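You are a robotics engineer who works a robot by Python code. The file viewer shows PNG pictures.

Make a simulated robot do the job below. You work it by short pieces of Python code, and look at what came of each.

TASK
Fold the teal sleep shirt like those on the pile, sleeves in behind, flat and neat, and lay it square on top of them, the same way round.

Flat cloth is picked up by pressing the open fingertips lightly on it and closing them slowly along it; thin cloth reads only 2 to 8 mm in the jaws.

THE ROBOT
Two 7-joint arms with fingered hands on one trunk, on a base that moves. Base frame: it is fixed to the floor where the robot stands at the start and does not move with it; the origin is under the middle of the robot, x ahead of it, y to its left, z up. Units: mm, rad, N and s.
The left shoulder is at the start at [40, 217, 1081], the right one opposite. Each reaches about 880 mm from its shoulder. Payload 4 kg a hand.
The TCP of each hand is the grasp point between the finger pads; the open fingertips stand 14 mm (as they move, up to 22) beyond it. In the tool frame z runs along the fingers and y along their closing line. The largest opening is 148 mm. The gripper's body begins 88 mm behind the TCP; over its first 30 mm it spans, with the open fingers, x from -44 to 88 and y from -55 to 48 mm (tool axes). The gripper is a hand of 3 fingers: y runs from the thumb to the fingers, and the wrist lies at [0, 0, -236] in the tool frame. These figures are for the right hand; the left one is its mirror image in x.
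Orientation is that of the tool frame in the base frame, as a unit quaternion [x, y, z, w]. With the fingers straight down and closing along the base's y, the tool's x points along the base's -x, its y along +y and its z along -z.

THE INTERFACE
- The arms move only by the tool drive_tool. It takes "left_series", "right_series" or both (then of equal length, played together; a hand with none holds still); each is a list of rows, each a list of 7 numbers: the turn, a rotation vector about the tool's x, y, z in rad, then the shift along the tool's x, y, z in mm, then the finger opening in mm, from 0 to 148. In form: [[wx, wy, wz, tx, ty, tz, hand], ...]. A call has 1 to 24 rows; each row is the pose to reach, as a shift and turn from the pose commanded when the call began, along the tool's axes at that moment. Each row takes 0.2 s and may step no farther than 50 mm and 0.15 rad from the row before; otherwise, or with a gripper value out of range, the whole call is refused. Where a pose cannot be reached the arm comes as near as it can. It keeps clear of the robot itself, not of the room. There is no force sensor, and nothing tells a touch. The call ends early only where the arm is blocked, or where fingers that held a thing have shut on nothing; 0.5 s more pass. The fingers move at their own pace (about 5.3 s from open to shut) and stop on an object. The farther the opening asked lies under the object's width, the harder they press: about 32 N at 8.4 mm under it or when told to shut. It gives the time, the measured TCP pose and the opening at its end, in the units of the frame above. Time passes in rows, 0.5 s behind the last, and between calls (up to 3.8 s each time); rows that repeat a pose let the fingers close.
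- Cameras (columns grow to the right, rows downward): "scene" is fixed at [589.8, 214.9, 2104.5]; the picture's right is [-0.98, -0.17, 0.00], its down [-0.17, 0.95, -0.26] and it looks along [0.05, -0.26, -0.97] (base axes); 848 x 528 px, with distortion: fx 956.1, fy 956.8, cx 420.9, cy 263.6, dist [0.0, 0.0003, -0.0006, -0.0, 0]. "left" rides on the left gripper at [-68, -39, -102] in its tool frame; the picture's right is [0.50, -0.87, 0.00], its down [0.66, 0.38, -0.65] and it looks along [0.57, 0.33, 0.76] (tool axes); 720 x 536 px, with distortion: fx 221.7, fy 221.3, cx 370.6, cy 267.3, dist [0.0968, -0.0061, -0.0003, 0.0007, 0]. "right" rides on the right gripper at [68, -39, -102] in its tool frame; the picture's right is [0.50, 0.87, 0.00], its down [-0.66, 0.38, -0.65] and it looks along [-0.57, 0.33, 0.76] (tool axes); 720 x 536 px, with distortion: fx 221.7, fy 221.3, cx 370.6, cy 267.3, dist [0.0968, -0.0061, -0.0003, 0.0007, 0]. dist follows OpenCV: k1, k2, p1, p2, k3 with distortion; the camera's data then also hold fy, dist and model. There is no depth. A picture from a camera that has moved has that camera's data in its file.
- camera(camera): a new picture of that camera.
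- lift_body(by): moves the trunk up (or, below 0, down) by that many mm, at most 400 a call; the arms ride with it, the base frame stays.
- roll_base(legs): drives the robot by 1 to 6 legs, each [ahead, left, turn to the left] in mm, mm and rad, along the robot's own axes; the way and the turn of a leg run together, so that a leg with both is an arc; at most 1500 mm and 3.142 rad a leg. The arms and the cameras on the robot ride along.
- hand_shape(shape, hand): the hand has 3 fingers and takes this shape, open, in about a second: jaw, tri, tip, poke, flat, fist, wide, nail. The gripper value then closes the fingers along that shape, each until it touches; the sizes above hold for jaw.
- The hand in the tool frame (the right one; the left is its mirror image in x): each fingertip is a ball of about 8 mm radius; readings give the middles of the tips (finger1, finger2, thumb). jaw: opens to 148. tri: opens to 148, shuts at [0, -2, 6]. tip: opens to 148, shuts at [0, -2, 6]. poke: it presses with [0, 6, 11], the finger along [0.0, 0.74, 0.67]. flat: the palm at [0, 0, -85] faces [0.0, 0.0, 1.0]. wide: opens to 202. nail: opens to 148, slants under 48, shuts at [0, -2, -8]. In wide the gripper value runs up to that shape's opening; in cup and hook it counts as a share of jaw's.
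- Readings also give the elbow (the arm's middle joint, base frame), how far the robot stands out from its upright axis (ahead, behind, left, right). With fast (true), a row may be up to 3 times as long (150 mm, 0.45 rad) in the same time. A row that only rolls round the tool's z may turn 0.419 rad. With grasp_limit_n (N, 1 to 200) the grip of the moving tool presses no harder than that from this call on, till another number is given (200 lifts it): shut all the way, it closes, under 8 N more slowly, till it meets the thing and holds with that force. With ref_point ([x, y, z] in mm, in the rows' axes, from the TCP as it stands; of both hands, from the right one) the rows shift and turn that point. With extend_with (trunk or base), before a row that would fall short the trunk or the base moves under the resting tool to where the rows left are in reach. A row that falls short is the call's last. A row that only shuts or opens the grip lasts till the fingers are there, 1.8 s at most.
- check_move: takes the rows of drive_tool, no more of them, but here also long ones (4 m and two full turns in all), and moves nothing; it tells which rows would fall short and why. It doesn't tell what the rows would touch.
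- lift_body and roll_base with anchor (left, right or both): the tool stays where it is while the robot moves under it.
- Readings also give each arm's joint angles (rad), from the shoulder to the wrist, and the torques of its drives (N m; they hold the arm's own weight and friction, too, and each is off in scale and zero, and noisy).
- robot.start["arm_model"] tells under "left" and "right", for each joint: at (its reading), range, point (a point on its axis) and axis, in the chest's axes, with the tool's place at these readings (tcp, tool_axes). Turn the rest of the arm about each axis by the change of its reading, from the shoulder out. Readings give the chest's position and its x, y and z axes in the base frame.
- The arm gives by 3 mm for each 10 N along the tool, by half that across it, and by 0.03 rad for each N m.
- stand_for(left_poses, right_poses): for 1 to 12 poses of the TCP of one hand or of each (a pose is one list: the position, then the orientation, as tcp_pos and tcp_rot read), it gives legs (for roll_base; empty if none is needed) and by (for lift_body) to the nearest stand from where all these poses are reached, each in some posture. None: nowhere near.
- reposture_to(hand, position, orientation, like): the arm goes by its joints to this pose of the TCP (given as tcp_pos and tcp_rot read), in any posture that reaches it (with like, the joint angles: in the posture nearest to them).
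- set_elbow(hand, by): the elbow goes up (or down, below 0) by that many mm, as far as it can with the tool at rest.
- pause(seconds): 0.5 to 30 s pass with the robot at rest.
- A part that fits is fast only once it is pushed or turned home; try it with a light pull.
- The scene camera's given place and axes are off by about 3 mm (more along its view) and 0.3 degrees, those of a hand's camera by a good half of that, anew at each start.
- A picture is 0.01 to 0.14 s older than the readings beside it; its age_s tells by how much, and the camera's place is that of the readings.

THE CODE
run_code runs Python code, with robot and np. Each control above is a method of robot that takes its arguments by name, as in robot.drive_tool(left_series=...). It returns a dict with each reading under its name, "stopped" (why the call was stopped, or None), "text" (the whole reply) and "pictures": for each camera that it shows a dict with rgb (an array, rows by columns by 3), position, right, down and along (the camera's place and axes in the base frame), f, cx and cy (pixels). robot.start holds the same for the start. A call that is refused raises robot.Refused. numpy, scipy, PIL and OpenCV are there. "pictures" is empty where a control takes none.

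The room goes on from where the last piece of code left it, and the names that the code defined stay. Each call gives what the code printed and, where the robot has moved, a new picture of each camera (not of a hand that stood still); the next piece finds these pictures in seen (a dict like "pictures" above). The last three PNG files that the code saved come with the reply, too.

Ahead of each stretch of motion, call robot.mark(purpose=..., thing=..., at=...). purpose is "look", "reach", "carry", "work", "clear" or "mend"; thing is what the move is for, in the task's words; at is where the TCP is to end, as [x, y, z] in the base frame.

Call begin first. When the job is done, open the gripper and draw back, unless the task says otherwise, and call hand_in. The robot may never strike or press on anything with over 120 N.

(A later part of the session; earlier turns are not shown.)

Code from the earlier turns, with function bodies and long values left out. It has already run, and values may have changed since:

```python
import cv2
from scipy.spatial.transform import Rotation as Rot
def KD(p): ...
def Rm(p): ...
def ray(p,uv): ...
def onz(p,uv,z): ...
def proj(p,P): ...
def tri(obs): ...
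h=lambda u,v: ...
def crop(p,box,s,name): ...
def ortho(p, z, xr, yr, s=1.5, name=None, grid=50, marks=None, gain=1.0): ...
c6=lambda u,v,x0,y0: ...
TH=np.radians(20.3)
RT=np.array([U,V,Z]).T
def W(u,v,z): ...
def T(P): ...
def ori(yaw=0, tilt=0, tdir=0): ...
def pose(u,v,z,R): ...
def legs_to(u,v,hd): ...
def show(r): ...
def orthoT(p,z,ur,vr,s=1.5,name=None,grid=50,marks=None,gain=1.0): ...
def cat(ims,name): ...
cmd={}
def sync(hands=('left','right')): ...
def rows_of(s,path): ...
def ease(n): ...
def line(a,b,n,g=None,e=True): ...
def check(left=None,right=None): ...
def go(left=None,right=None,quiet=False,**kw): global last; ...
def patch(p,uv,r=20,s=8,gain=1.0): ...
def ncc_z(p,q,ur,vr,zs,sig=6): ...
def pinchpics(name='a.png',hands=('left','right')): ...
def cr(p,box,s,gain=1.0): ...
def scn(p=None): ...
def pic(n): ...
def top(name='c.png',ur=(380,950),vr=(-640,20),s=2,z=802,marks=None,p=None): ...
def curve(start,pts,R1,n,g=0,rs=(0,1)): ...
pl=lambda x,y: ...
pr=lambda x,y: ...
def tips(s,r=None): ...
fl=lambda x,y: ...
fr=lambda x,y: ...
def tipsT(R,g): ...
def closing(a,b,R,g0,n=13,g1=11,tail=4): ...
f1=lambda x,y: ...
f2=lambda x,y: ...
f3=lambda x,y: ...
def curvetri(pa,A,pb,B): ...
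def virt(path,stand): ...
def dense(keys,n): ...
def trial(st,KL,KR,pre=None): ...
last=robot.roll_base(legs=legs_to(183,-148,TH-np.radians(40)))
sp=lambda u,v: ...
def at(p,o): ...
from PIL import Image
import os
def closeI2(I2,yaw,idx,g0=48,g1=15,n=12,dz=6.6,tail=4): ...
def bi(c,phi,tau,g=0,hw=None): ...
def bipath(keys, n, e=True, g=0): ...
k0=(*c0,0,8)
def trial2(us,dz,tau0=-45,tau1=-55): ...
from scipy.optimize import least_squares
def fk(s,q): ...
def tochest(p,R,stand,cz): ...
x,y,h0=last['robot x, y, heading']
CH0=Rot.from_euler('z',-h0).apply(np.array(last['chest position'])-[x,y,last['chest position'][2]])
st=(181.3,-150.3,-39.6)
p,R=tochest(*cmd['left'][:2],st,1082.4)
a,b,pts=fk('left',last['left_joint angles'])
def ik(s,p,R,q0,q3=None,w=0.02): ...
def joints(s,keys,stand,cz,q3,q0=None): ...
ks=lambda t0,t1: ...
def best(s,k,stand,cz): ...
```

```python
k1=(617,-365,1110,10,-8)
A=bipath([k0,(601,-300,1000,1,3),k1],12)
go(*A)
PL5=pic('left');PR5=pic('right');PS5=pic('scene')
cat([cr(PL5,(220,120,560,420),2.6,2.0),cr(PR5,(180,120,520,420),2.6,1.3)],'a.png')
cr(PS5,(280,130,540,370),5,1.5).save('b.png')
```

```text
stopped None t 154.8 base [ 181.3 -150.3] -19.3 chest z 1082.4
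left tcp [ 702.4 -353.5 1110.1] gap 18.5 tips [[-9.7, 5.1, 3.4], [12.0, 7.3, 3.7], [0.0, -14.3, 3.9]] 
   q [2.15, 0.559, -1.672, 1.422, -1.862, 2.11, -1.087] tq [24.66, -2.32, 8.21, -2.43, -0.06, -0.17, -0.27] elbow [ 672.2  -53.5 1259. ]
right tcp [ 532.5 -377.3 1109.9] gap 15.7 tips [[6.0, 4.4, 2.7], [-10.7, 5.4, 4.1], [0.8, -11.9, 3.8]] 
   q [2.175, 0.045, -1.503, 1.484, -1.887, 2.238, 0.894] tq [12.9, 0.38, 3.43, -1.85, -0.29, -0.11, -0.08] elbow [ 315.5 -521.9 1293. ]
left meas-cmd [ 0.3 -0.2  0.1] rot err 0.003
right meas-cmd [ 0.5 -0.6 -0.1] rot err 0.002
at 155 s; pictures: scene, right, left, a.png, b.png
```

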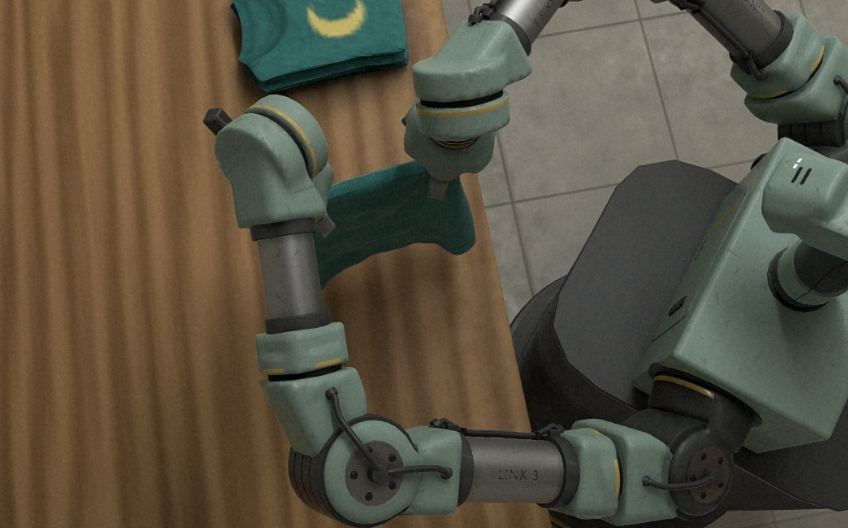

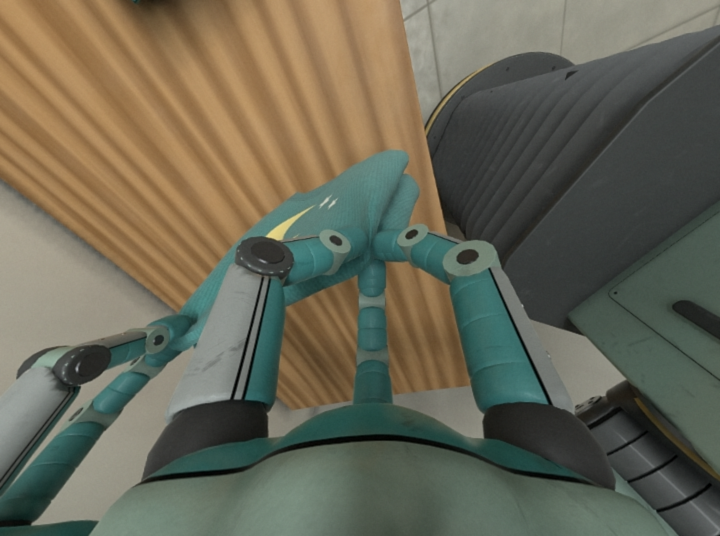

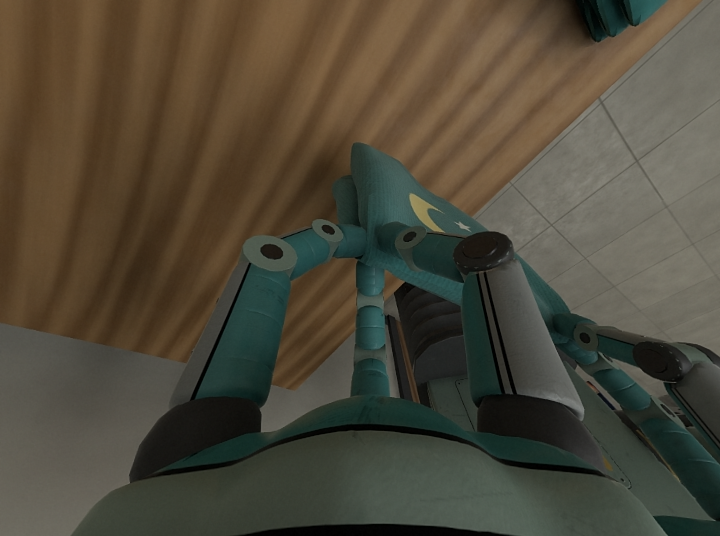

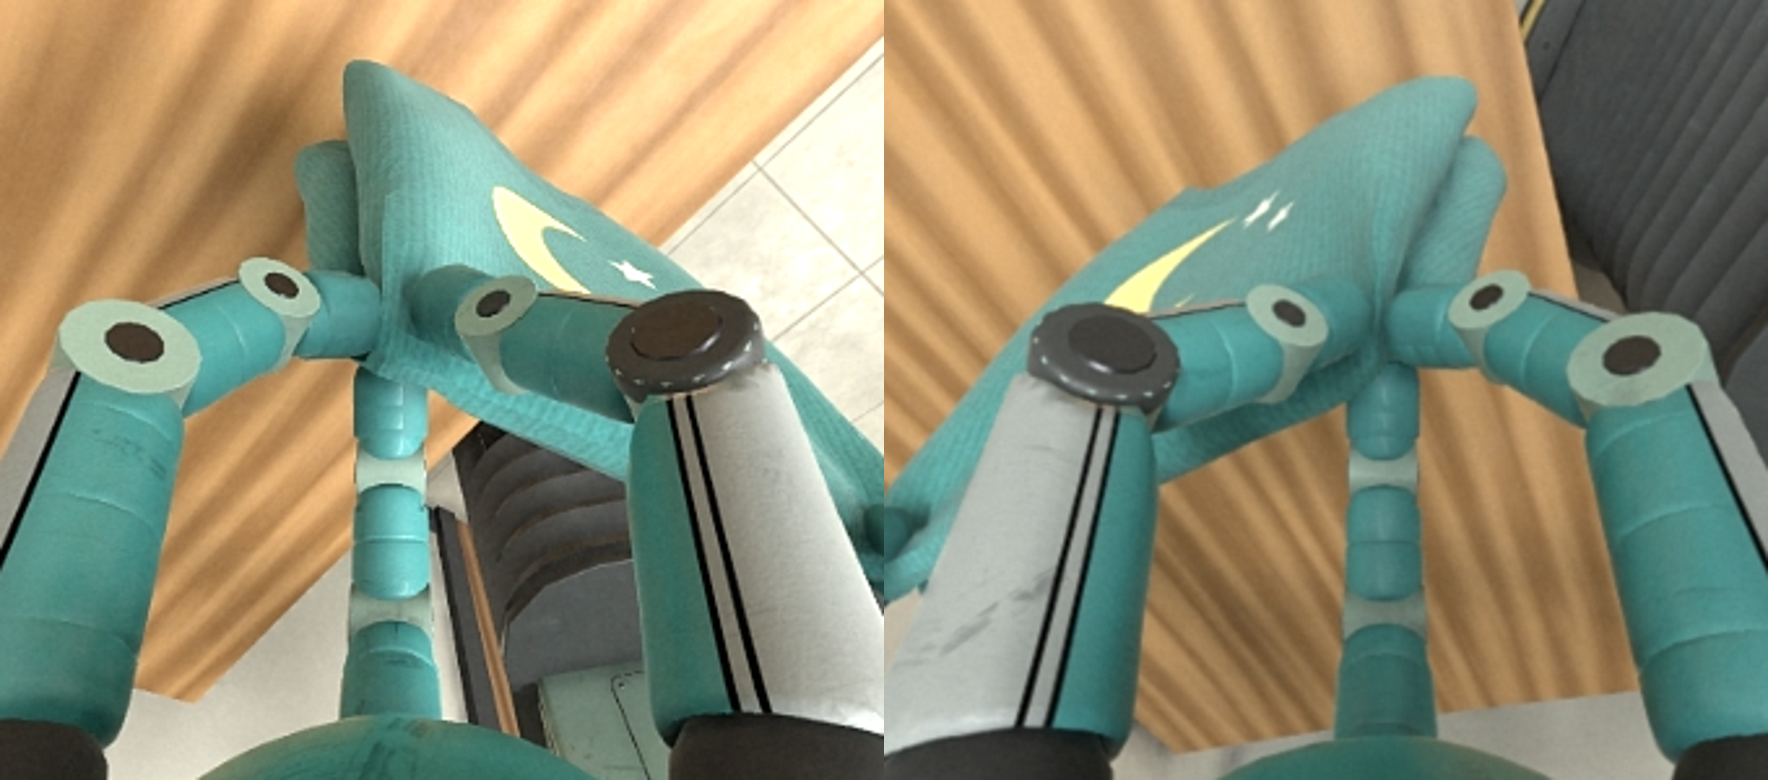

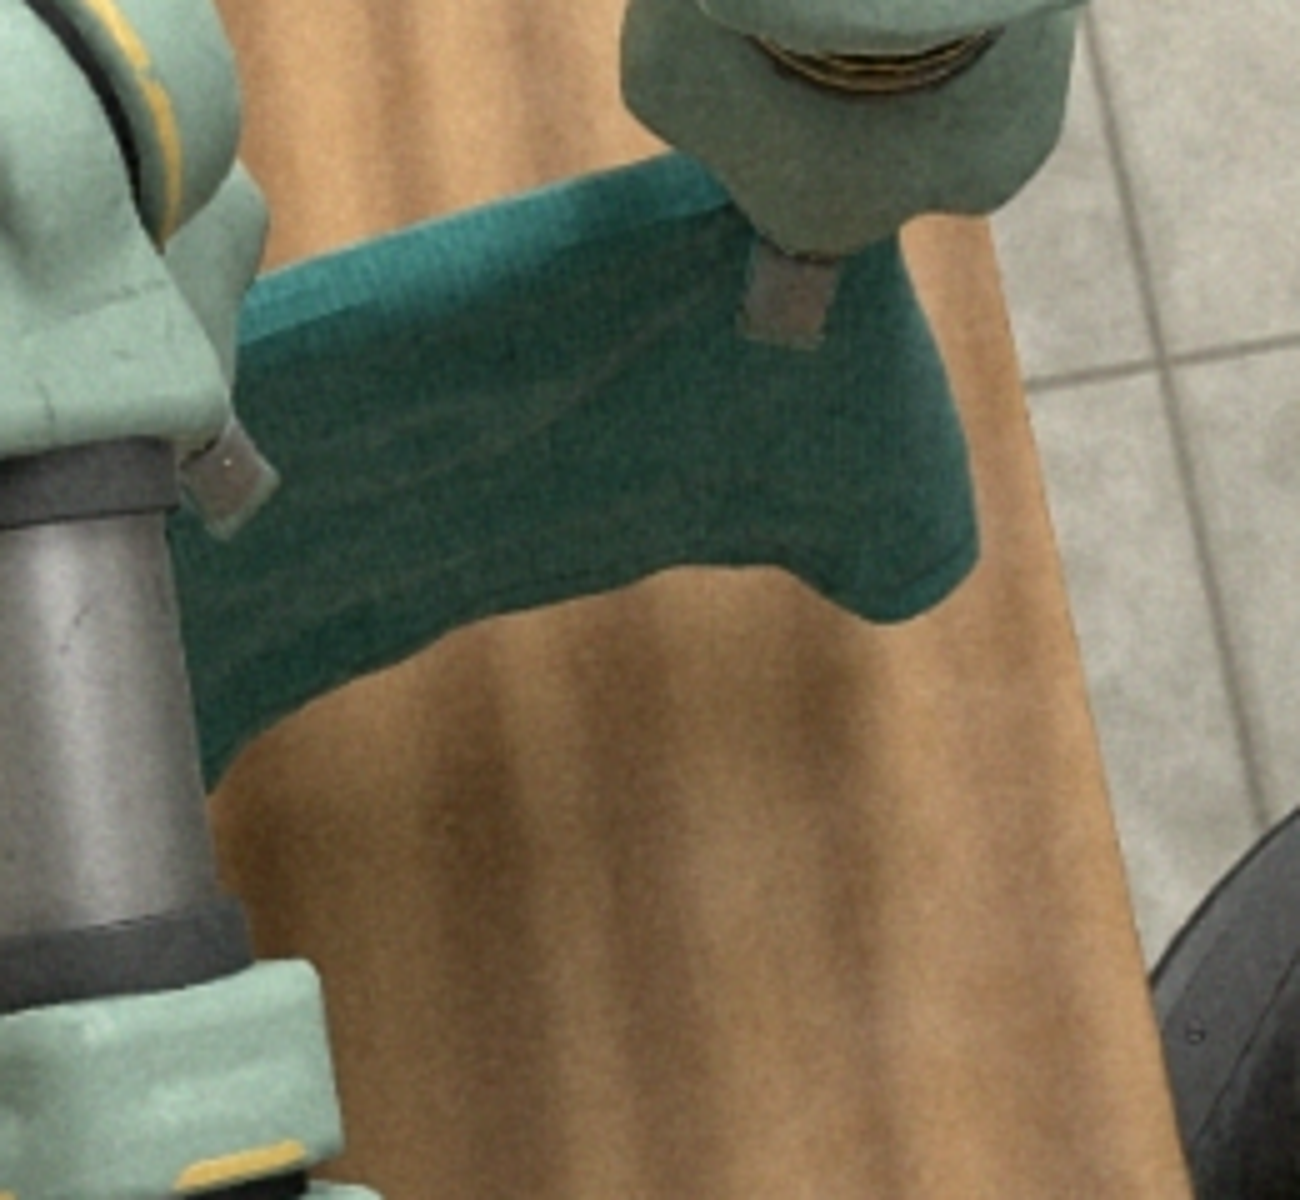

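```python
S=scn(PS5)
def loc(P,c=None,phi=None):
    c=np.array(k1[:3]) if c is None else np.array(c);phi=k1[3] if phi is None else phi
    a=np.radians(phi-2.2);d=np.array([np.cos(a),np.sin(a),0]);n=np.array([np.sin(a),-np.cos(a),0])
    q=T(P)-c;return np.array([q@n,q@d,q[2]]).round(0)   # toward print side, toward left hand, up
for z in (860,880,900,920):
    print(z,'scene hem',[loc(onz(S,uv,z)).tolist() for uv in((457,254.4),(475.6,241),(436,243),(415,244),(372,256),(340,271),(322,289))])
    print('   R hem',[loc(onz(PR5,uv,z)).tolist() for uv in((405,174),(419,188),(417,200))],'R shoulder',[loc(onz(PR5,uv,z)).tolist() for uv in((392,150),(407,156),(297.7,192.3))])
    print('   L hem',[loc(onz(PL5,uv,z)).tolist() for uv in((350,174),(335,180),(334,195))],'L shoulder',[loc(onz(PL5,uv,z)).tolist() for uv in((358,143),(399,160),(434,192))])
cat([cr(PL5,(310,125,470,260),5.5,2.2),cr(PR5,(280,125,440,260),5.5,1.3)],'a.png')
```

```text
860 scene hem [[-49.0, -95.0, -250.0], [-39.0, -125.0, -250.0], [-25.0, -73.0, -250.0], [-17.0, -46.0, -250.0], [-15.0, 14.0, -250.0], [-22.0, 62.0, -250.0], [-38.0, 92.0, -250.0]]
   R hem [[-23.0, -112.0, -250.0], [-51.0, -122.0, -250.0], [-67.0, -113.0, -250.0]] R shoulder [[15.0, -109.0, -250.0], [-3.0, -124.0, -250.0], [34.0, 50.0, -250.0]]
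   L hem [[-14.0, 96.0, -250.0], [-32.0, 112.0, -250.0], [-53.0, 104.0, -250.0]] L shoulder [[27.0, 104.0, -250.0], [38.0, 42.0, -250.0], [27.0, -34.0, -250.0]]
880 scene hem [[-54.0, -93.0, -230.0], [-44.0, -122.0, -230.0], [-30.0, -71.0, -230.0], [-23.0, -44.0, -230.0], [-21.0, 15.0, -230.0], [-27.0, 62.0, -230.0], [-43.0, 91.0, -230.0]]
   R hem [[-18.0, -113.0, -230.0], [-45.0, -122.0, -230.0], [-60.0, -113.0, -230.0]] R shoulder [[17.0, -109.0, -230.0], [1.0, -124.0, -230.0], [36.0, 41.0, -230.0]]
   L hem [[-10.0, 98.0, -230.0], [-28.0, 113.0, -230.0], [-47.0, 105.0, -230.0]] L shoulder [[28.0, 105.0, -230.0], [39.0, 46.0, -230.0], [29.0, -25.0, -230.0]]
900 scene hem [[-59.0, -90.0, -210.0], [-49.0, -120.0, -210.0], [-36.0, -69.0, -210.0], [-29.0, -43.0, -210.0], [-27.0, 16.0, -210.0], [-33.0, 62.0, -210.0], [-49.0, 91.0, -210.0]]
   R hem [[-14.0, -113.0, -210.0], [-40.0, -123.0, -210.0], [-53.0, -114.0, -210.0]] R shoulder [[19.0, -110.0, -210.0], [4.0, -124.0, -210.0], [37.0, 31.0, -210.0]]
   L hem [[-6.0, 99.0, -210.0], [-23.0, 113.0, -210.0], [-42.0, 107.0, -210.0]] L shoulder [[30.0, 106.0, -210.0], [39.0, 51.0, -210.0], [30.0, -16.0, -210.0]]
920 scene hem [[-64.0, -88.0, -190.0], [-55.0, -117.0, -190.0], [-41.0, -67.0, -190.0], [-34.0, -41.0, -190.0], [-32.0, 17.0, -190.0], [-38.0, 61.0, -190.0], [-54.0, 90.0, -190.0]]
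   R hem [[-10.0, -114.0, -190.0], [-34.0, -123.0, -190.0], [-47.0, -115.0, -190.0]] R shoulder [[21.0, -111.0, -190.0], [7.0, -124.0, -190.0], [38.0, 21.0, -190.0]]
   L hem [[-3.0, 101.0, -190.0], [-18.0, 114.0, -190.0], [-36.0, 108.0, -190.0]] L shoulder [[31.0, 108.0, -190.0], [40.0, 56.0, -190.0], [31.0, -7.0, -190.0]]
at 155 s; pictures: a.png
```

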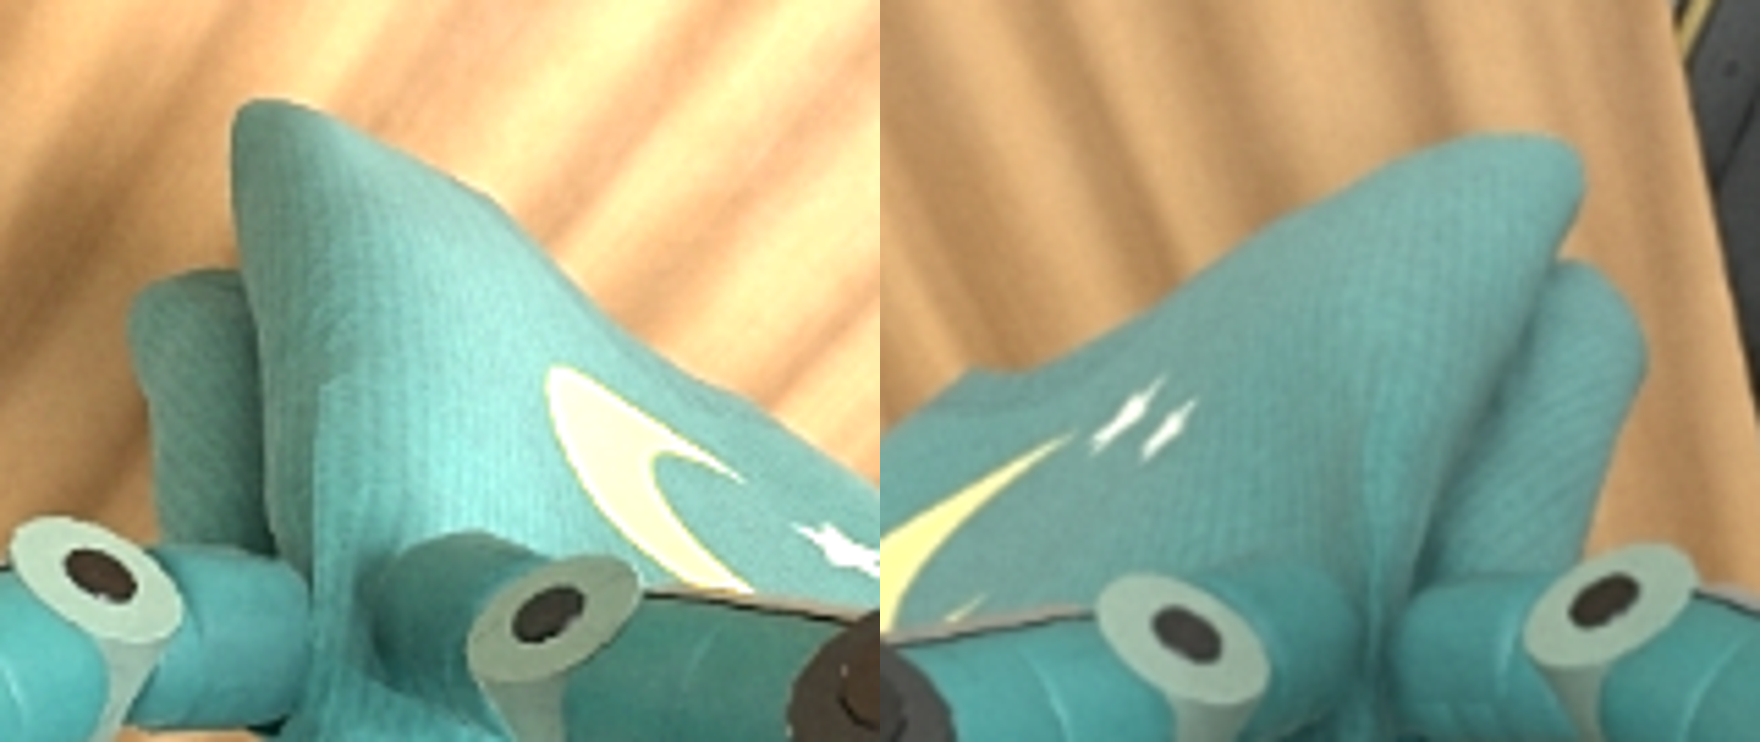

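```python
import glob
print(glob.glob('*.png'))
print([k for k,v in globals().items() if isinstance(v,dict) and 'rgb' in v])
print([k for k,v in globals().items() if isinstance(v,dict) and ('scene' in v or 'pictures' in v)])
_=orthoT(scn(robot.start['pictures']['scene']),802,(380,1000),(-900,100),1.6,'c.png',gain=1.5)
```

```text
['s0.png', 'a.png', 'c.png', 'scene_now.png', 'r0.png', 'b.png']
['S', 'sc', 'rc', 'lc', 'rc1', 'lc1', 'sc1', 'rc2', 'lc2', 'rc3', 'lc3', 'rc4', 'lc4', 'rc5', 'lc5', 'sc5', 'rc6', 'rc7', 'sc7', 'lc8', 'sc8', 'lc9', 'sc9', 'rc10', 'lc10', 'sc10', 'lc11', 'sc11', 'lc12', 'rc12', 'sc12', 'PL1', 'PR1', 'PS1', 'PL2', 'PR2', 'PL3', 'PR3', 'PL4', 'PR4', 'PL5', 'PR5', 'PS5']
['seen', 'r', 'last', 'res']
at 155 s; pictures: c.png
```

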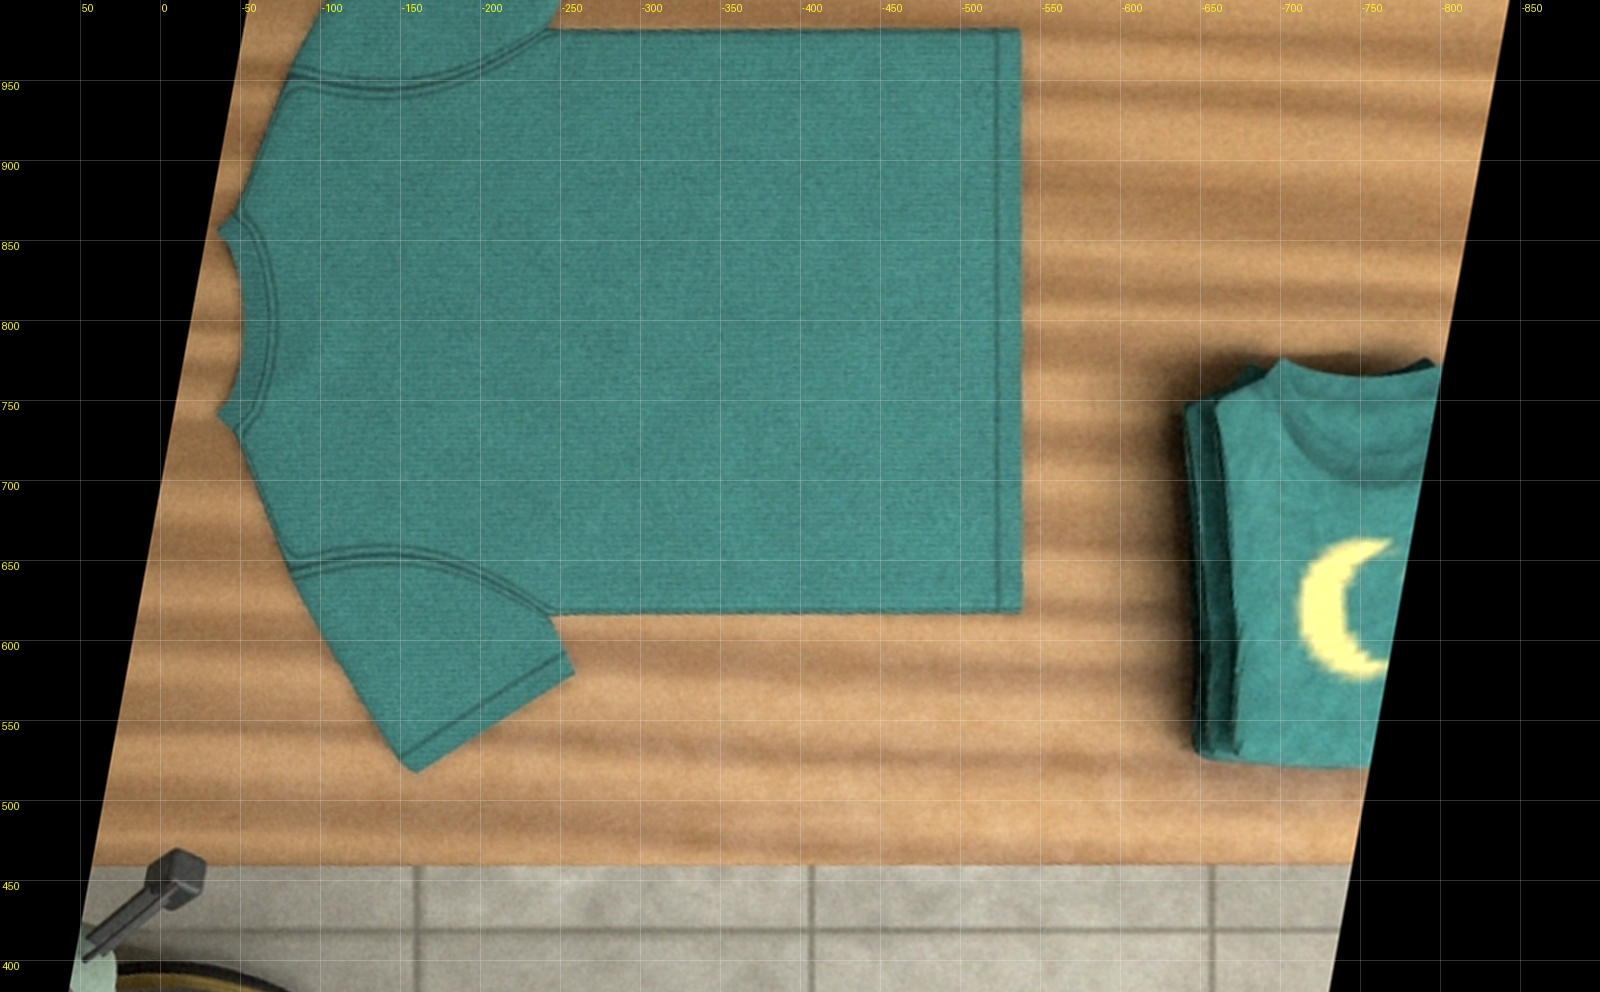

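```python
ims=[]
for n in ('sc9','sc10','sc11','sc12'):
    orthoT(scn(globals()[n]),802,(420,900),(-640,0),1.25,'t.png',gain=1.5);ims.append(Image.open('t.png').copy())
I=Image.new('RGB',(ims[0].width*2,ims[0].height*2))
for i,m in enumerate(ims):I.paste(m,((i%2)*m.width,(i//2)*m.height))
os.remove('t.png');I.save('b.png')
```

```text
at 155 s; pictures: b.png
```

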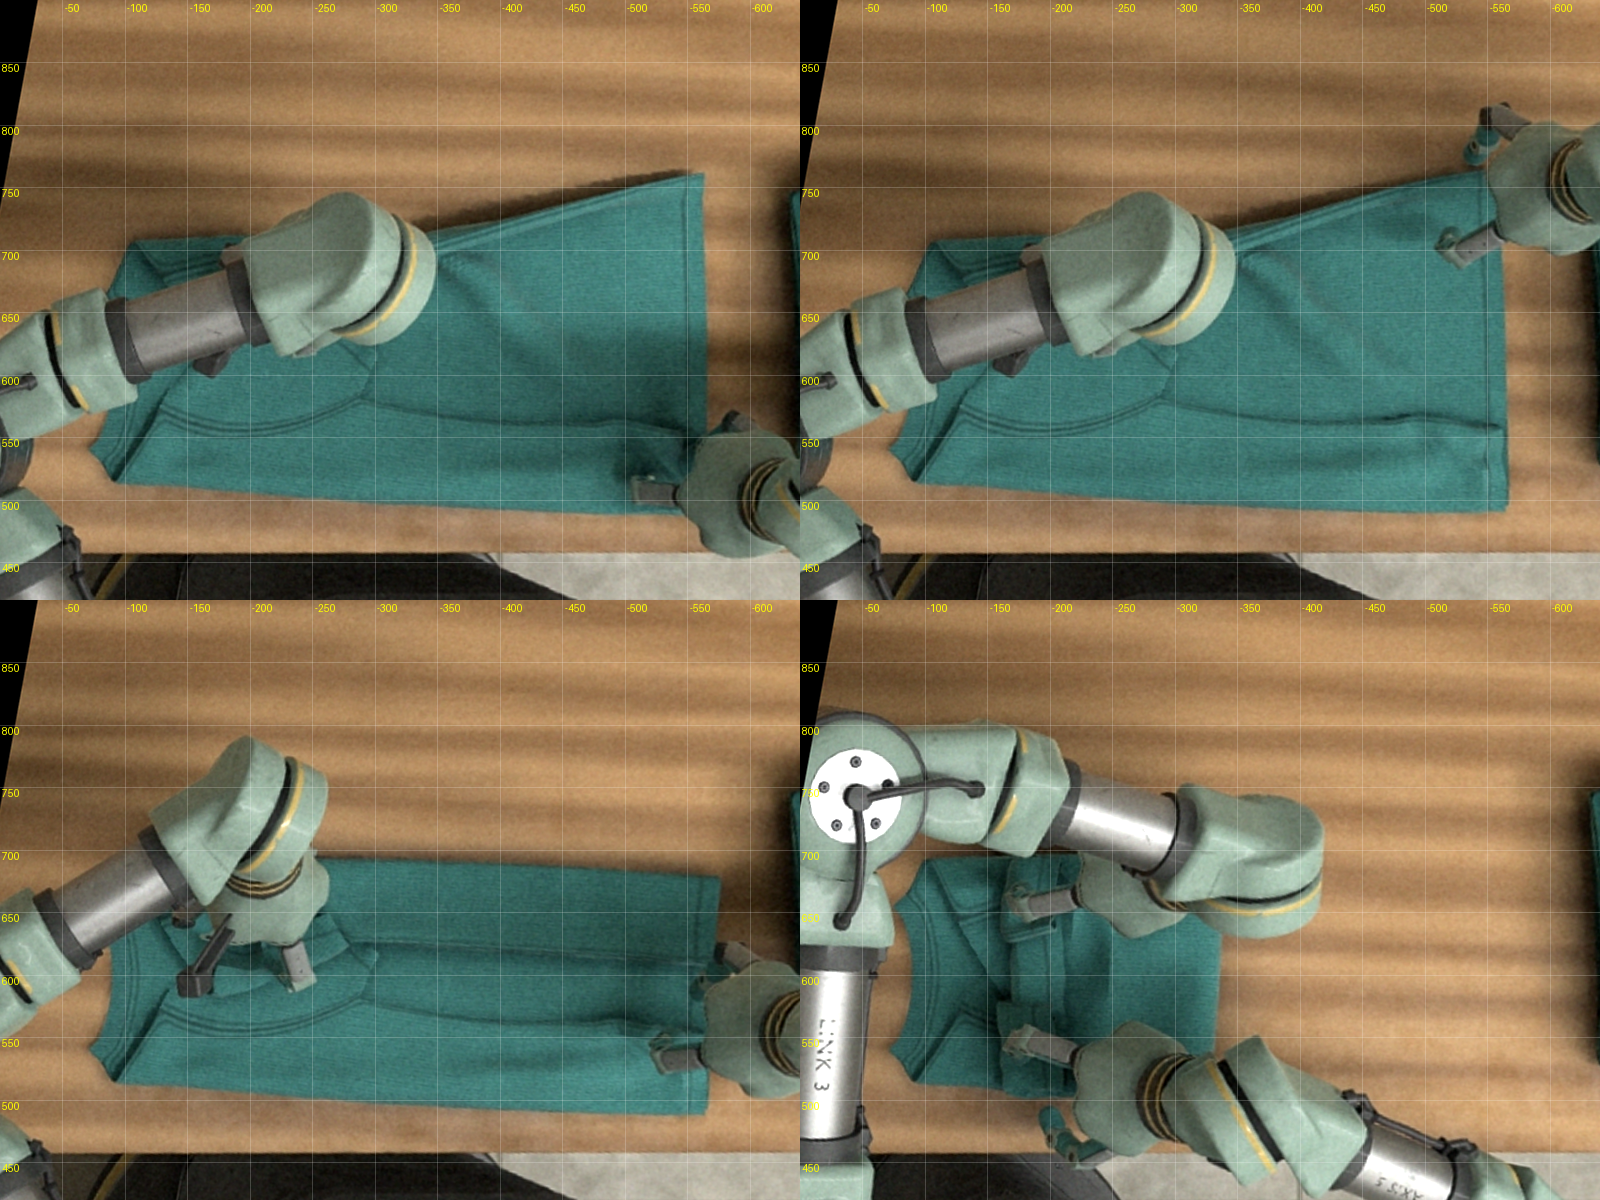

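```python
def tr(keys):
    P=[bi(k[:3],k[3],k[4]) for k in keys]
    res=robot.check_move(left_series=rows_of('left',[p[0] for p in P]),right_series=rows_of('right',[p[1] for p in P]))
    print('==',keys[1],'\n'.join(x[:260] for x in res['text'].split('\n') if 'fingertips' not in x))
for v0,ph,ta,u0 in((15,0,25,615),(15,0,40,615),(15,8,35,615),(-15,0,30,615),(40,0,45,625)):
    tr([(u0,-180,1095,5,10),(u0,v0,1072,ph,ta),(u0,v0-70,1040,ph,ta),(u0,-150,985,0,ta),(u0,-240,910,0,25),(u0,-325,824,0,20)])
```

```text
== (615, 15, 1072, 0, 25) right hand would fall short: row 2, 3 (row 2: the arm would meet the robot's body; short by 121.0 mm and 0.157 rad; another posture of the arm reaches the last pose; with extend_with the robot looks for a place from which the rows are in reach)
== (615, 15, 1072, 0, 40) right hand would fall short: row 2 (row 2: the arm would meet the robot's body; short by 33.0 mm and 0.087 rad; another posture of the arm reaches the last pose; with extend_with the robot looks for a place from which the rows are in reach)
== (615, 15, 1072, 8, 35) left hand would fall short: row 2 (row 2: joint 3, 6 at its end (1 is at the shoulder); short by 11.0 mm and 0.017 rad; another posture of the arm reaches the last pose; with extend_with the robot looks for a place from which the rows are in reach)
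right hand would fall short: row 2 (row 2: the arm would meet the robot's body; short by 66.0 mm and 0.157 rad; another posture of the arm reaches the last pose; with extend_with the robot looks for a place from which the rows are in reach)
== (615, -15, 1072, 0, 30) right hand would fall short: row 2 (row 2: the arm would meet the robot's body; short by 53.0 mm and 0.105 rad; another posture of the arm reaches the last pose; with extend_with the robot looks for a place from which the rows are in reach)
== (625, 40, 1072, 0, 45) left hand would fall short: row 2 (row 2: joint 3, 6 at its end (1 is at the shoulder); short by 31.0 mm and 0.087 rad; another posture of the arm reaches the last pose; with extend_with the robot looks for a place from which the rows are in reach)
right hand would fall short: row 2 (row 2: the arm would meet the robot's body; short by 63.0 mm and 0.175 rad; another posture of the arm reaches the last pose; with extend_with the robot looks for a place from which the rows are in reach)
at 156 s; pictures: scene
```

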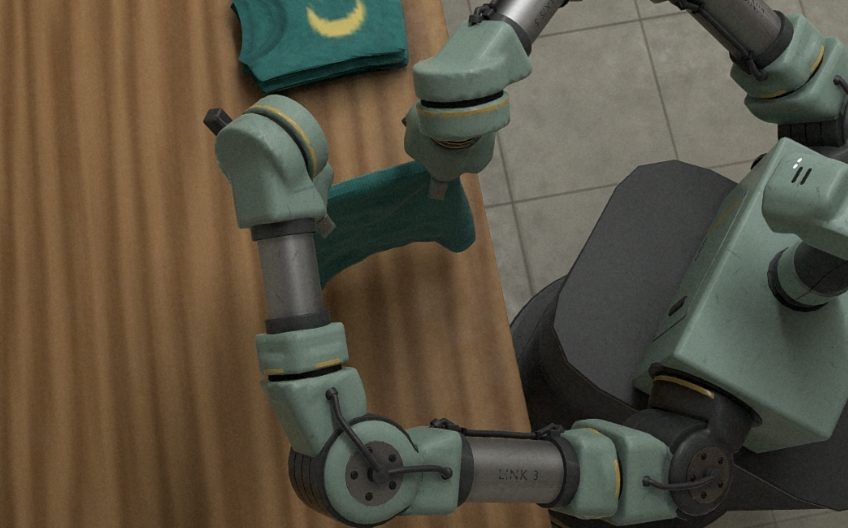

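```python
for v0,ph,ta,u0 in((-20,0,42,625),(-20,0,42,650),(-45,0,35,625),(0,0,45,650),(0,-5,42,660),(-45,0,40,640)):
    tr([(u0,-200,1090,5,12),(u0,v0,1060,ph,ta),(u0,v0-70,1025,ph,ta),(u0,-175,975,0,ta-5),(u0,-260,905,0,25),(u0,-335,824,0,20)])
```

```text
== (625, -20, 1060, 0, 42) every row is in reach
== (650, -20, 1060, 0, 42) every row is in reach
== (625, -45, 1060, 0, 35) every row is in reach
== (650, 0, 1060, 0, 45) every row is in reach
== (660, 0, 1060, -5, 42) right hand would fall short: row 2 (row 2: the arm would meet the robot's body; short by 30.0 mm and 0.07 rad; another posture of the arm reaches the last pose; with extend_with the robot looks for a place from which the rows are in reach)
== (640, -45, 1060, 0, 40) every row is in reach
at 156 s; pictures: scene
```

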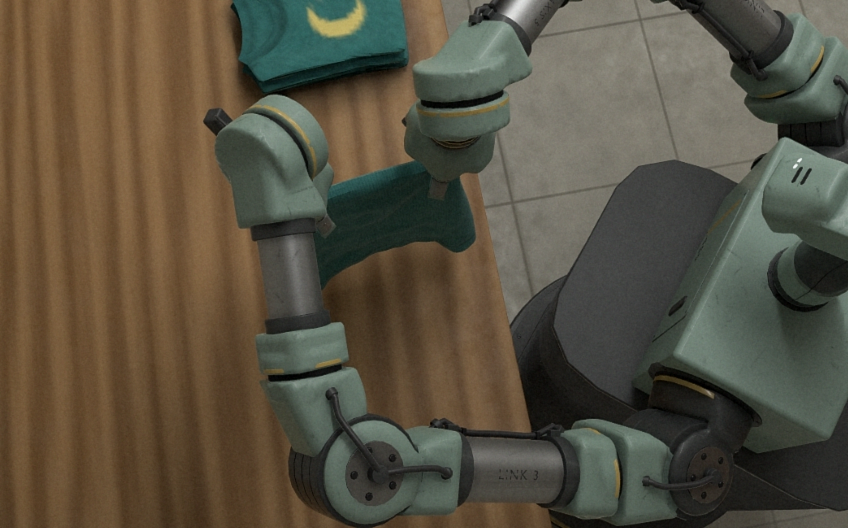

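```python
k2=(635,-20,1072,0,43)
A=bipath([k1,(626,-200,1095,5,14),k2],14)
r=check(*A)
if 'every row' in r['text']:
    robot.mark(purpose='mend',thing='teal sleep shirt, side flaps that swung out',at=list(map(float,W(720,-335,824))))
    go(*A)
    PL6=pic('left');PR6=pic('right');PS6=pic('scene')
```

```text
every row is in reach
left fingertips at the last pose, as now bent (base frame): [[693.0, 233.0, 1069.0], [674.0, 237.0, 1077.0], [679.0, 220.0, 1060.0]]
right fingertips at the last pose, as now bent (base frame): [[513.0, 174.0, 1069.0], [524.0, 187.0, 1075.0], [528.0, 172.0, 1061.0]]
stopped None t 159.5 base [ 181.3 -150.3] -19.3 chest z 1080.8
left tcp [ 720.9  -23.5 1071.2] gap 14.9 tips [[-8.0, 6.1, 4.5], [12.6, 6.8, 4.5], [-0.3, -13.2, 4.0]] 
   q [2.621, 0.771, -2.557, 1.892, -2.293, 2.717, -1.95] tq [16.3, -7.07, 7.29, -2.91, -0.2, 0.08, -0.24] elbow [ 630.3   78.2 1306. ]
right tcp [ 549.6  -17.2 1071.2] gap 15.7 tips [[6.0, 4.4, 2.7], [-10.0, 6.2, 2.8], [0.8, -11.9, 3.8]] 
   q [1.724, -0.41, -1.15, 1.485, -1.662, 1.442, 1.923] tq [11.03, -0.6, 4.5, 0.6, 0.02, -0.49, -0.03] elbow [ 430.5 -413.  1143. ]
left meas-cmd [ 0.2 -0.2 -0.8] rot err 0.004
right meas-cmd [ 0.3 -0.5 -0.8] rot err 0.006
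at 160 s; pictures: scene, right, left
```

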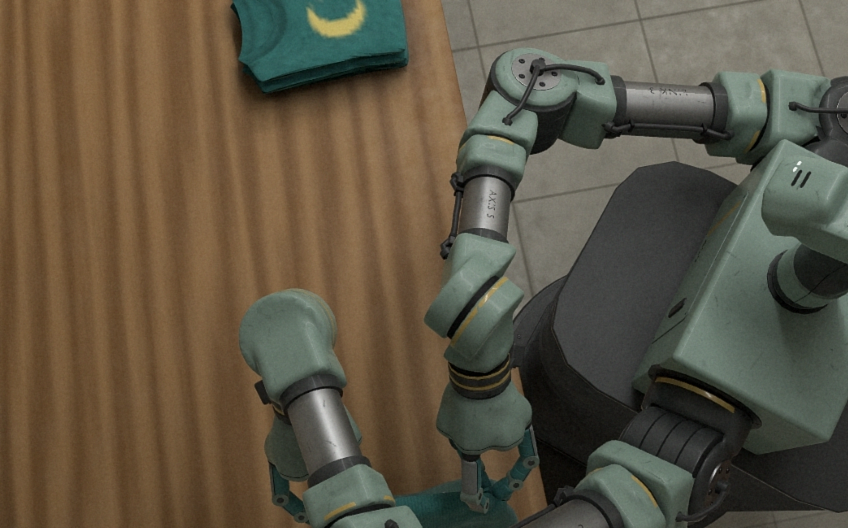

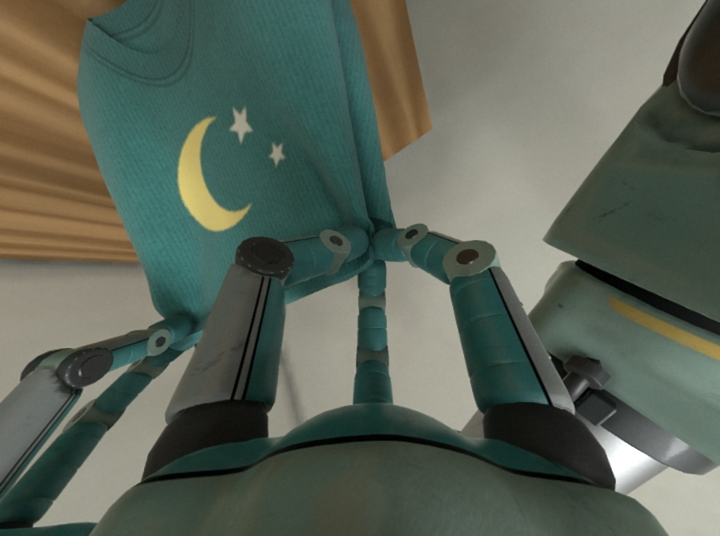

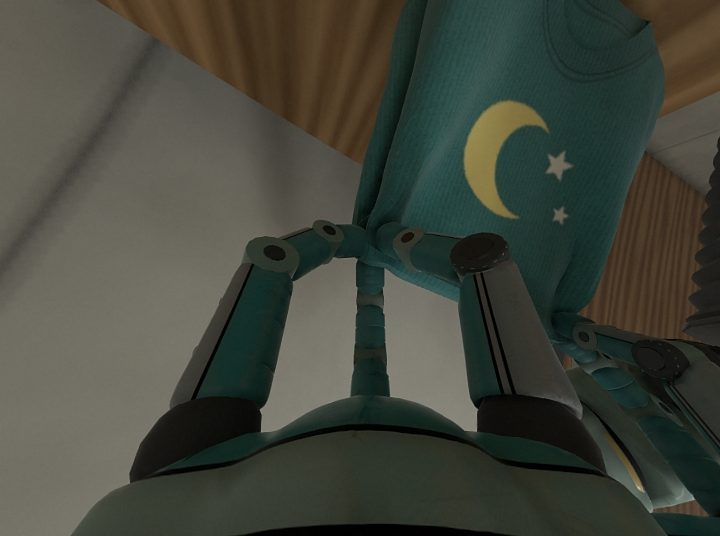

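```python
for a,b in(((558,165),(240,124)),((560,214),(277,154)),((550,134),(215,117)),((520,218),(251,205)),((585,81),(160,85))):
    X,e=tri([(PL6,a),(PR6,b)]);print(loc(X,k2[:3],0),e)
def onplane(p,uv,v):
    o,d=ray(p,uv);o=T(o);d=T(d);return W(*(o+d*(v-o[1])/d[1]))
for n in(10,25,40):
    print(n,loc(onplane(PL6,(649,22),-20-n),k2[:3],0),loc(onplane(PR6,(88,20),-20-n),k2[:3],0))
def vmap(p,vv,gain):
    us=np.linspace(800,470,660);zs=np.linspace(1100,780,640);U,Z=np.meshgrid(us,zs)
    P=np.c_[U.ravel(),np.full(U.size,vv),Z.ravel()]@RT.T
    uv=proj(p,P).reshape(*U.shape,2).astype('f4')
    im=cv2.remap(np.clip(p['rgb']*gain,0,255).astype('u1'),uv[...,0],uv[...,1],cv2.INTER_CUBIC)
    for u in range(480,800,20):cv2.line(im,(int((800-u)*2),0),(int((800-u)*2),10),(255,255,0),1);cv2.putText(im,str(u),(int((800-u)*2)-12,22),0,.35,(255,255,0))
    for z in range(800,1100,20):cv2.putText(im,str(z),(0,int((1100-z)*2)),0,.35,(255,255,0))
    return Image.fromarray(im)
cat([vmap(PL6,-42,2),vmap(PR6,-42,1.3)],'a.png')
```

```text
[   4.  -30. -124.] [0.6, 0.6]
[  2. -49. -92.] [1.2, 1.2]
[   4.  -13. -141.] [0.3, 0.3]
[  0. -14. -72.] [1.2, 1.2]
[  26.   -0. -155.] [0.6, 0.6]
10 [  12.  -65. -269.] [   7.   78. -291.]
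25 [  27.  -40. -230.] [  23.   49. -246.]
40 [  41.  -15. -191.] [  39.   20. -201.]
at 160 s; pictures: a.png
```

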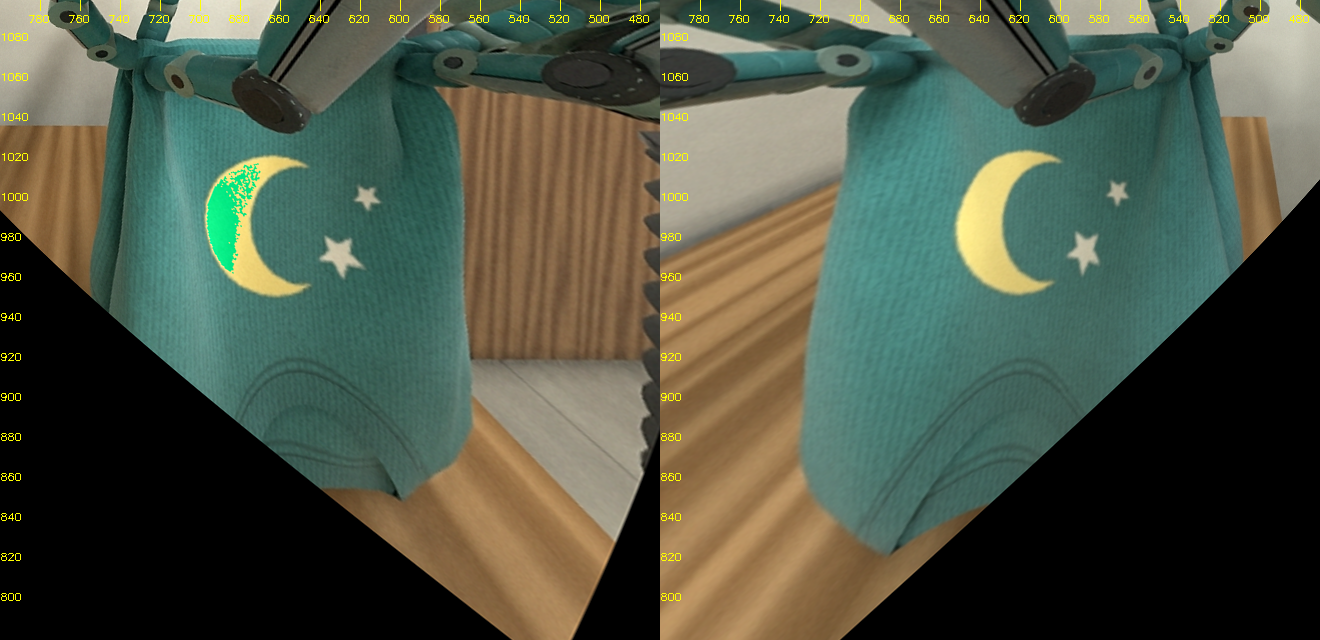

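```python
k3=(628,-338,827,0,20)
A=bipath([k2,(635,-34,1051,0,42),(634,-66,1029,0,41),(632,-128,1006,0,38),(631,-193,965,0,33),(629,-272,895,0,26),k3],18)
for p in A[0]:print(p[0].round(),end=' ')
r=check(*A)
if 'every row' in r['text']:
    go(*A)
    PL7=pic('left');PR7=pic('right');PS7=pic('scene')
    top('c.png',ur=(440,820),vr=(-420,0),s=2.5,z=812,p=PS7)
```

```text
[ 721.  -29. 1063.] [ 721.  -37. 1051.] [ 720.  -51. 1039.] [ 720.  -70. 1028.] [ 719.  -93. 1020.] [ 718. -119. 1011.] [ 718. -144. 1000.] [ 717. -169.  985.] [ 717. -194.  967.] [ 716. -217.  948.] [ 716. -239.  929.] [ 715. -260.  910.] [ 715. -279.  891.] [ 714. -296.  874.] [ 714. -311.  858.] [ 714. -324.  845.] [ 714. -334.  834.] [ 714. -341.  827.] every row is in reach
left fingertips at the last pose, as now bent (base frame): [[796.0, -68.0, 823.0], [777.0, -63.0, 826.0], [785.0, -84.0, 819.0]]
right fingertips at the last pose, as now bent (base frame): [[617.0, -128.0, 824.0], [627.0, -115.0, 827.0], [633.0, -132.0, 819.0]]
stopped None t 164.8 base [ 181.3 -150.3] -19.3 chest z 1080.8
left tcp [ 713.2 -342.2  827.2] gap 14.9 tips [[-8.0, 6.1, 4.5], [10.2, 6.5, 4.4], [-0.4, -13.2, 4.6]] 
   q [1.639, 0.389, -1.796, 1.344, -2.213, 2.162, -1.248] tq [27.88, -0.26, 8.91, -0.44, -0.1, 0.02, -0.22] elbow [ 692.6 -145.3 1099. ]
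right tcp [ 541.7 -335.6  826.3] gap 15.8 tips [[6.0, 4.4, 2.7], [-10.7, 4.6, 3.6], [0.8, -11.9, 3.8]] 
   q [1.532, 0.188, -1.62, 1.742, -1.829, 1.491, 1.47] tq [14.05, -3.02, 4.12, 0.99, 0.0, -0.06, -0.15] elbow [ 331.2 -603.4 1066. ]
left meas-cmd [-0.6 -0.9  0.2] rot err 0.004
right meas-cmd [-0.5 -0.9 -0.7] rot err 0.004
at 165 s; pictures: scene, right, left, c.png
```

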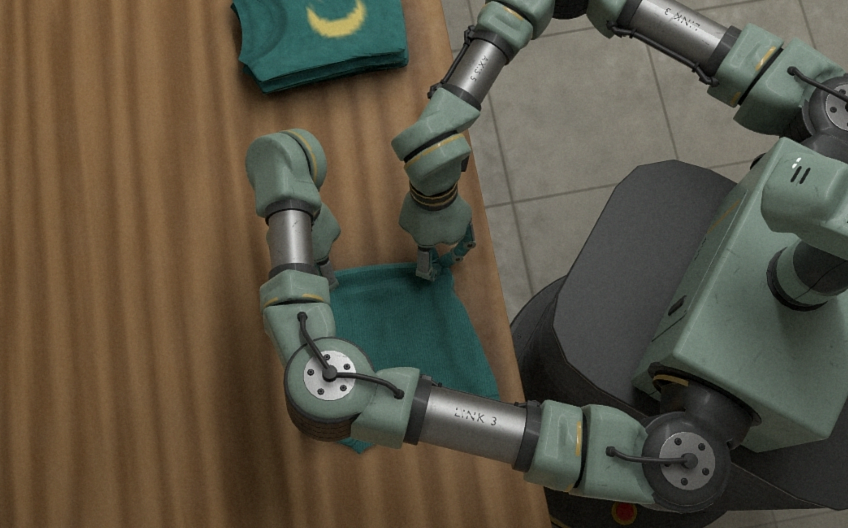

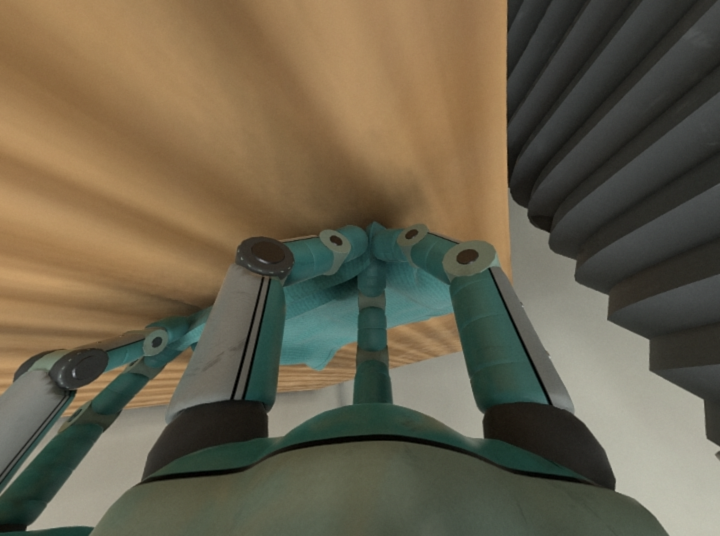

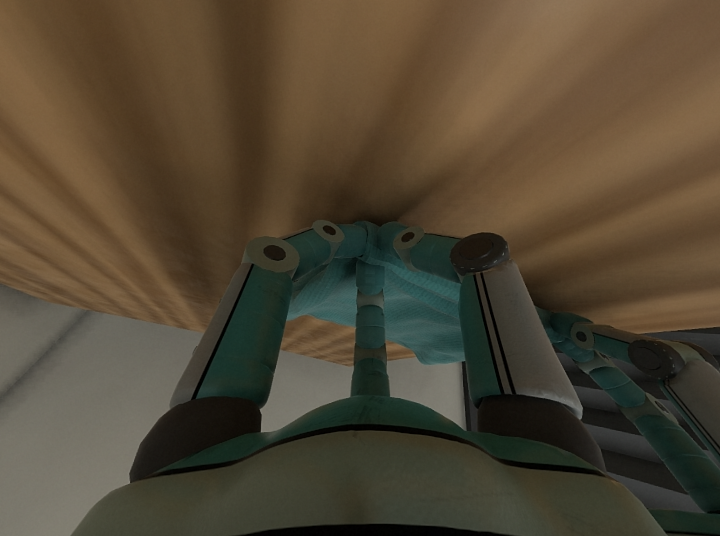

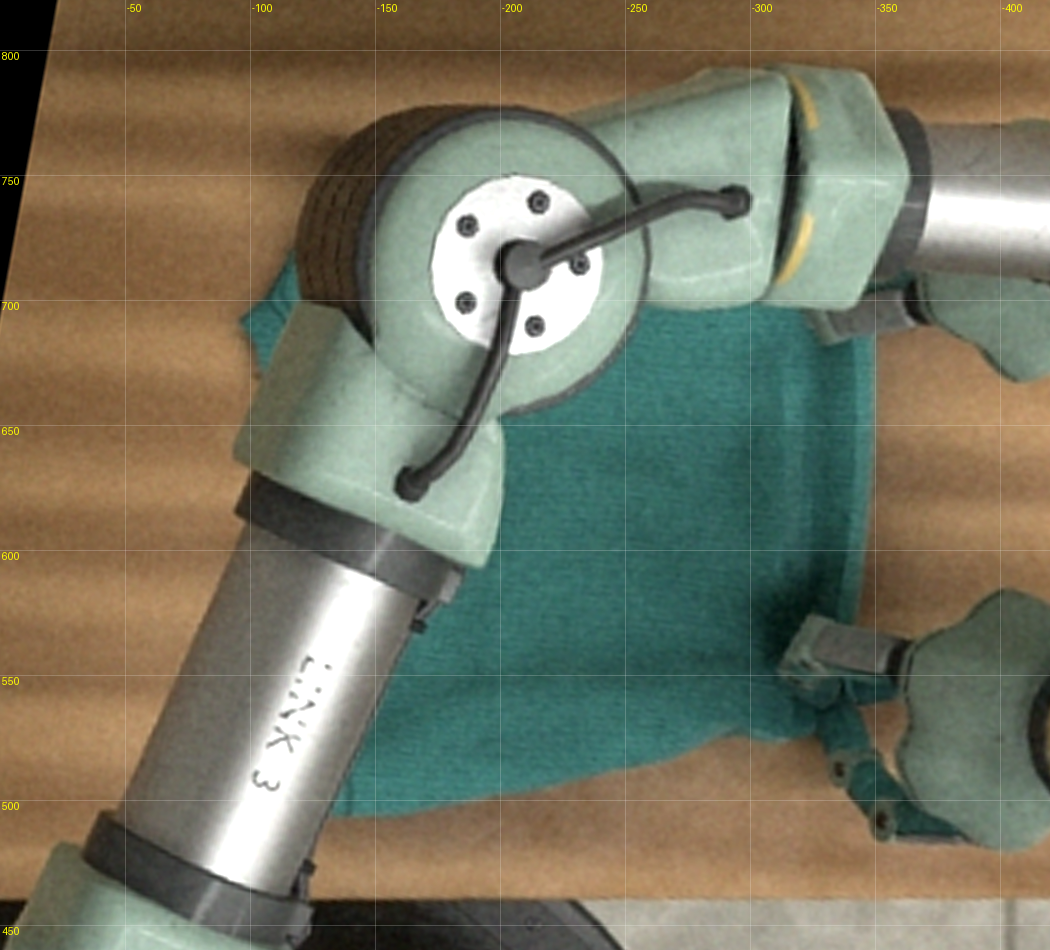

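```python
def rel(s,dst,R1,g=48):
    p,R,_=cmd[s]
    a=[(p+[0,-1,1],R,22),(p+[0,-2,4],R,29),(p+[0,-4,9],R,36),(p+[0,-5,18],R,42),(p+[0,-5,32],R,g)]
    b=curve(a[-1],[p+[0,12,58],(p+dst)/2+[0,0,42],dst],R1,8,g=g)
    return a+b
Lp=rel('left',np.array([742,-150,890.]),ori(-32,0));Rp=rel('right',np.array([515,-145,890.]),ori(28,0))
r=check(Lp,Rp)
if 'every row' in r['text']:
    robot.mark(purpose='mend',thing='teal sleep shirt, hem corners',at=list(map(float,W(742,-150,890))))
    go(Lp,Rp)
    PL8=pic('left');PR8=pic('right');PS8=pic('scene')
    top('c.png',ur=(440,820),vr=(-420,0),s=2.5,z=812,p=PS8)
    cat([cr(PL8,(220,120,560,420),2.6,2.0),cr(PR8,(180,120,520,420),2.6,1.3)],'a.png')
```

```text
every row is in reach
left fingertips at the last pose, as now bent (base frame): [[757.0, 120.0, 886.0], [739.0, 126.0, 885.0], [745.0, 104.0, 885.0]]
right fingertips at the last pose, as now bent (base frame): [[526.0, 40.0, 886.0], [536.0, 53.0, 886.0], [542.0, 34.0, 885.0]]
stopped None t 168.0 base [ 181.3 -150.3] -19.3 chest z 1081.9
left tcp [ 742.4 -151.   889.6] gap 47.0 tips [[-27.7, 16.7, 5.7], [27.5, 15.7, 5.2], [-0.1, -31.6, 6.3]] 
   q [1.71, 1.143, -1.597, 1.969, -2.147, 2.009, -1.276] tq [17.35, -1.15, 9.51, -0.58, 0.26, 0.01, -0.29] elbow [ 694.4  124.8 1107. ]
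right tcp [ 515.1 -145.9  888.9] gap 47.7 tips [[28.5, 15.9, 5.7], [-27.0, 15.7, 6.3], [-0.3, -31.3, 6.2]] 
   q [1.822, -0.405, -1.6, 1.681, -1.874, 1.705, 1.937] tq [10.5, 0.62, 4.43, 0.09, -0.19, -0.21, -0.04] elbow [ 427.4 -409.7 1163. ]
left meas-cmd [ 0.4 -1.  -0.4] rot err 0.005
right meas-cmd [ 0.1 -0.9 -1.1] rot err 0.005
at 168 s; pictures: scene, right, left, c.png, a.png
```

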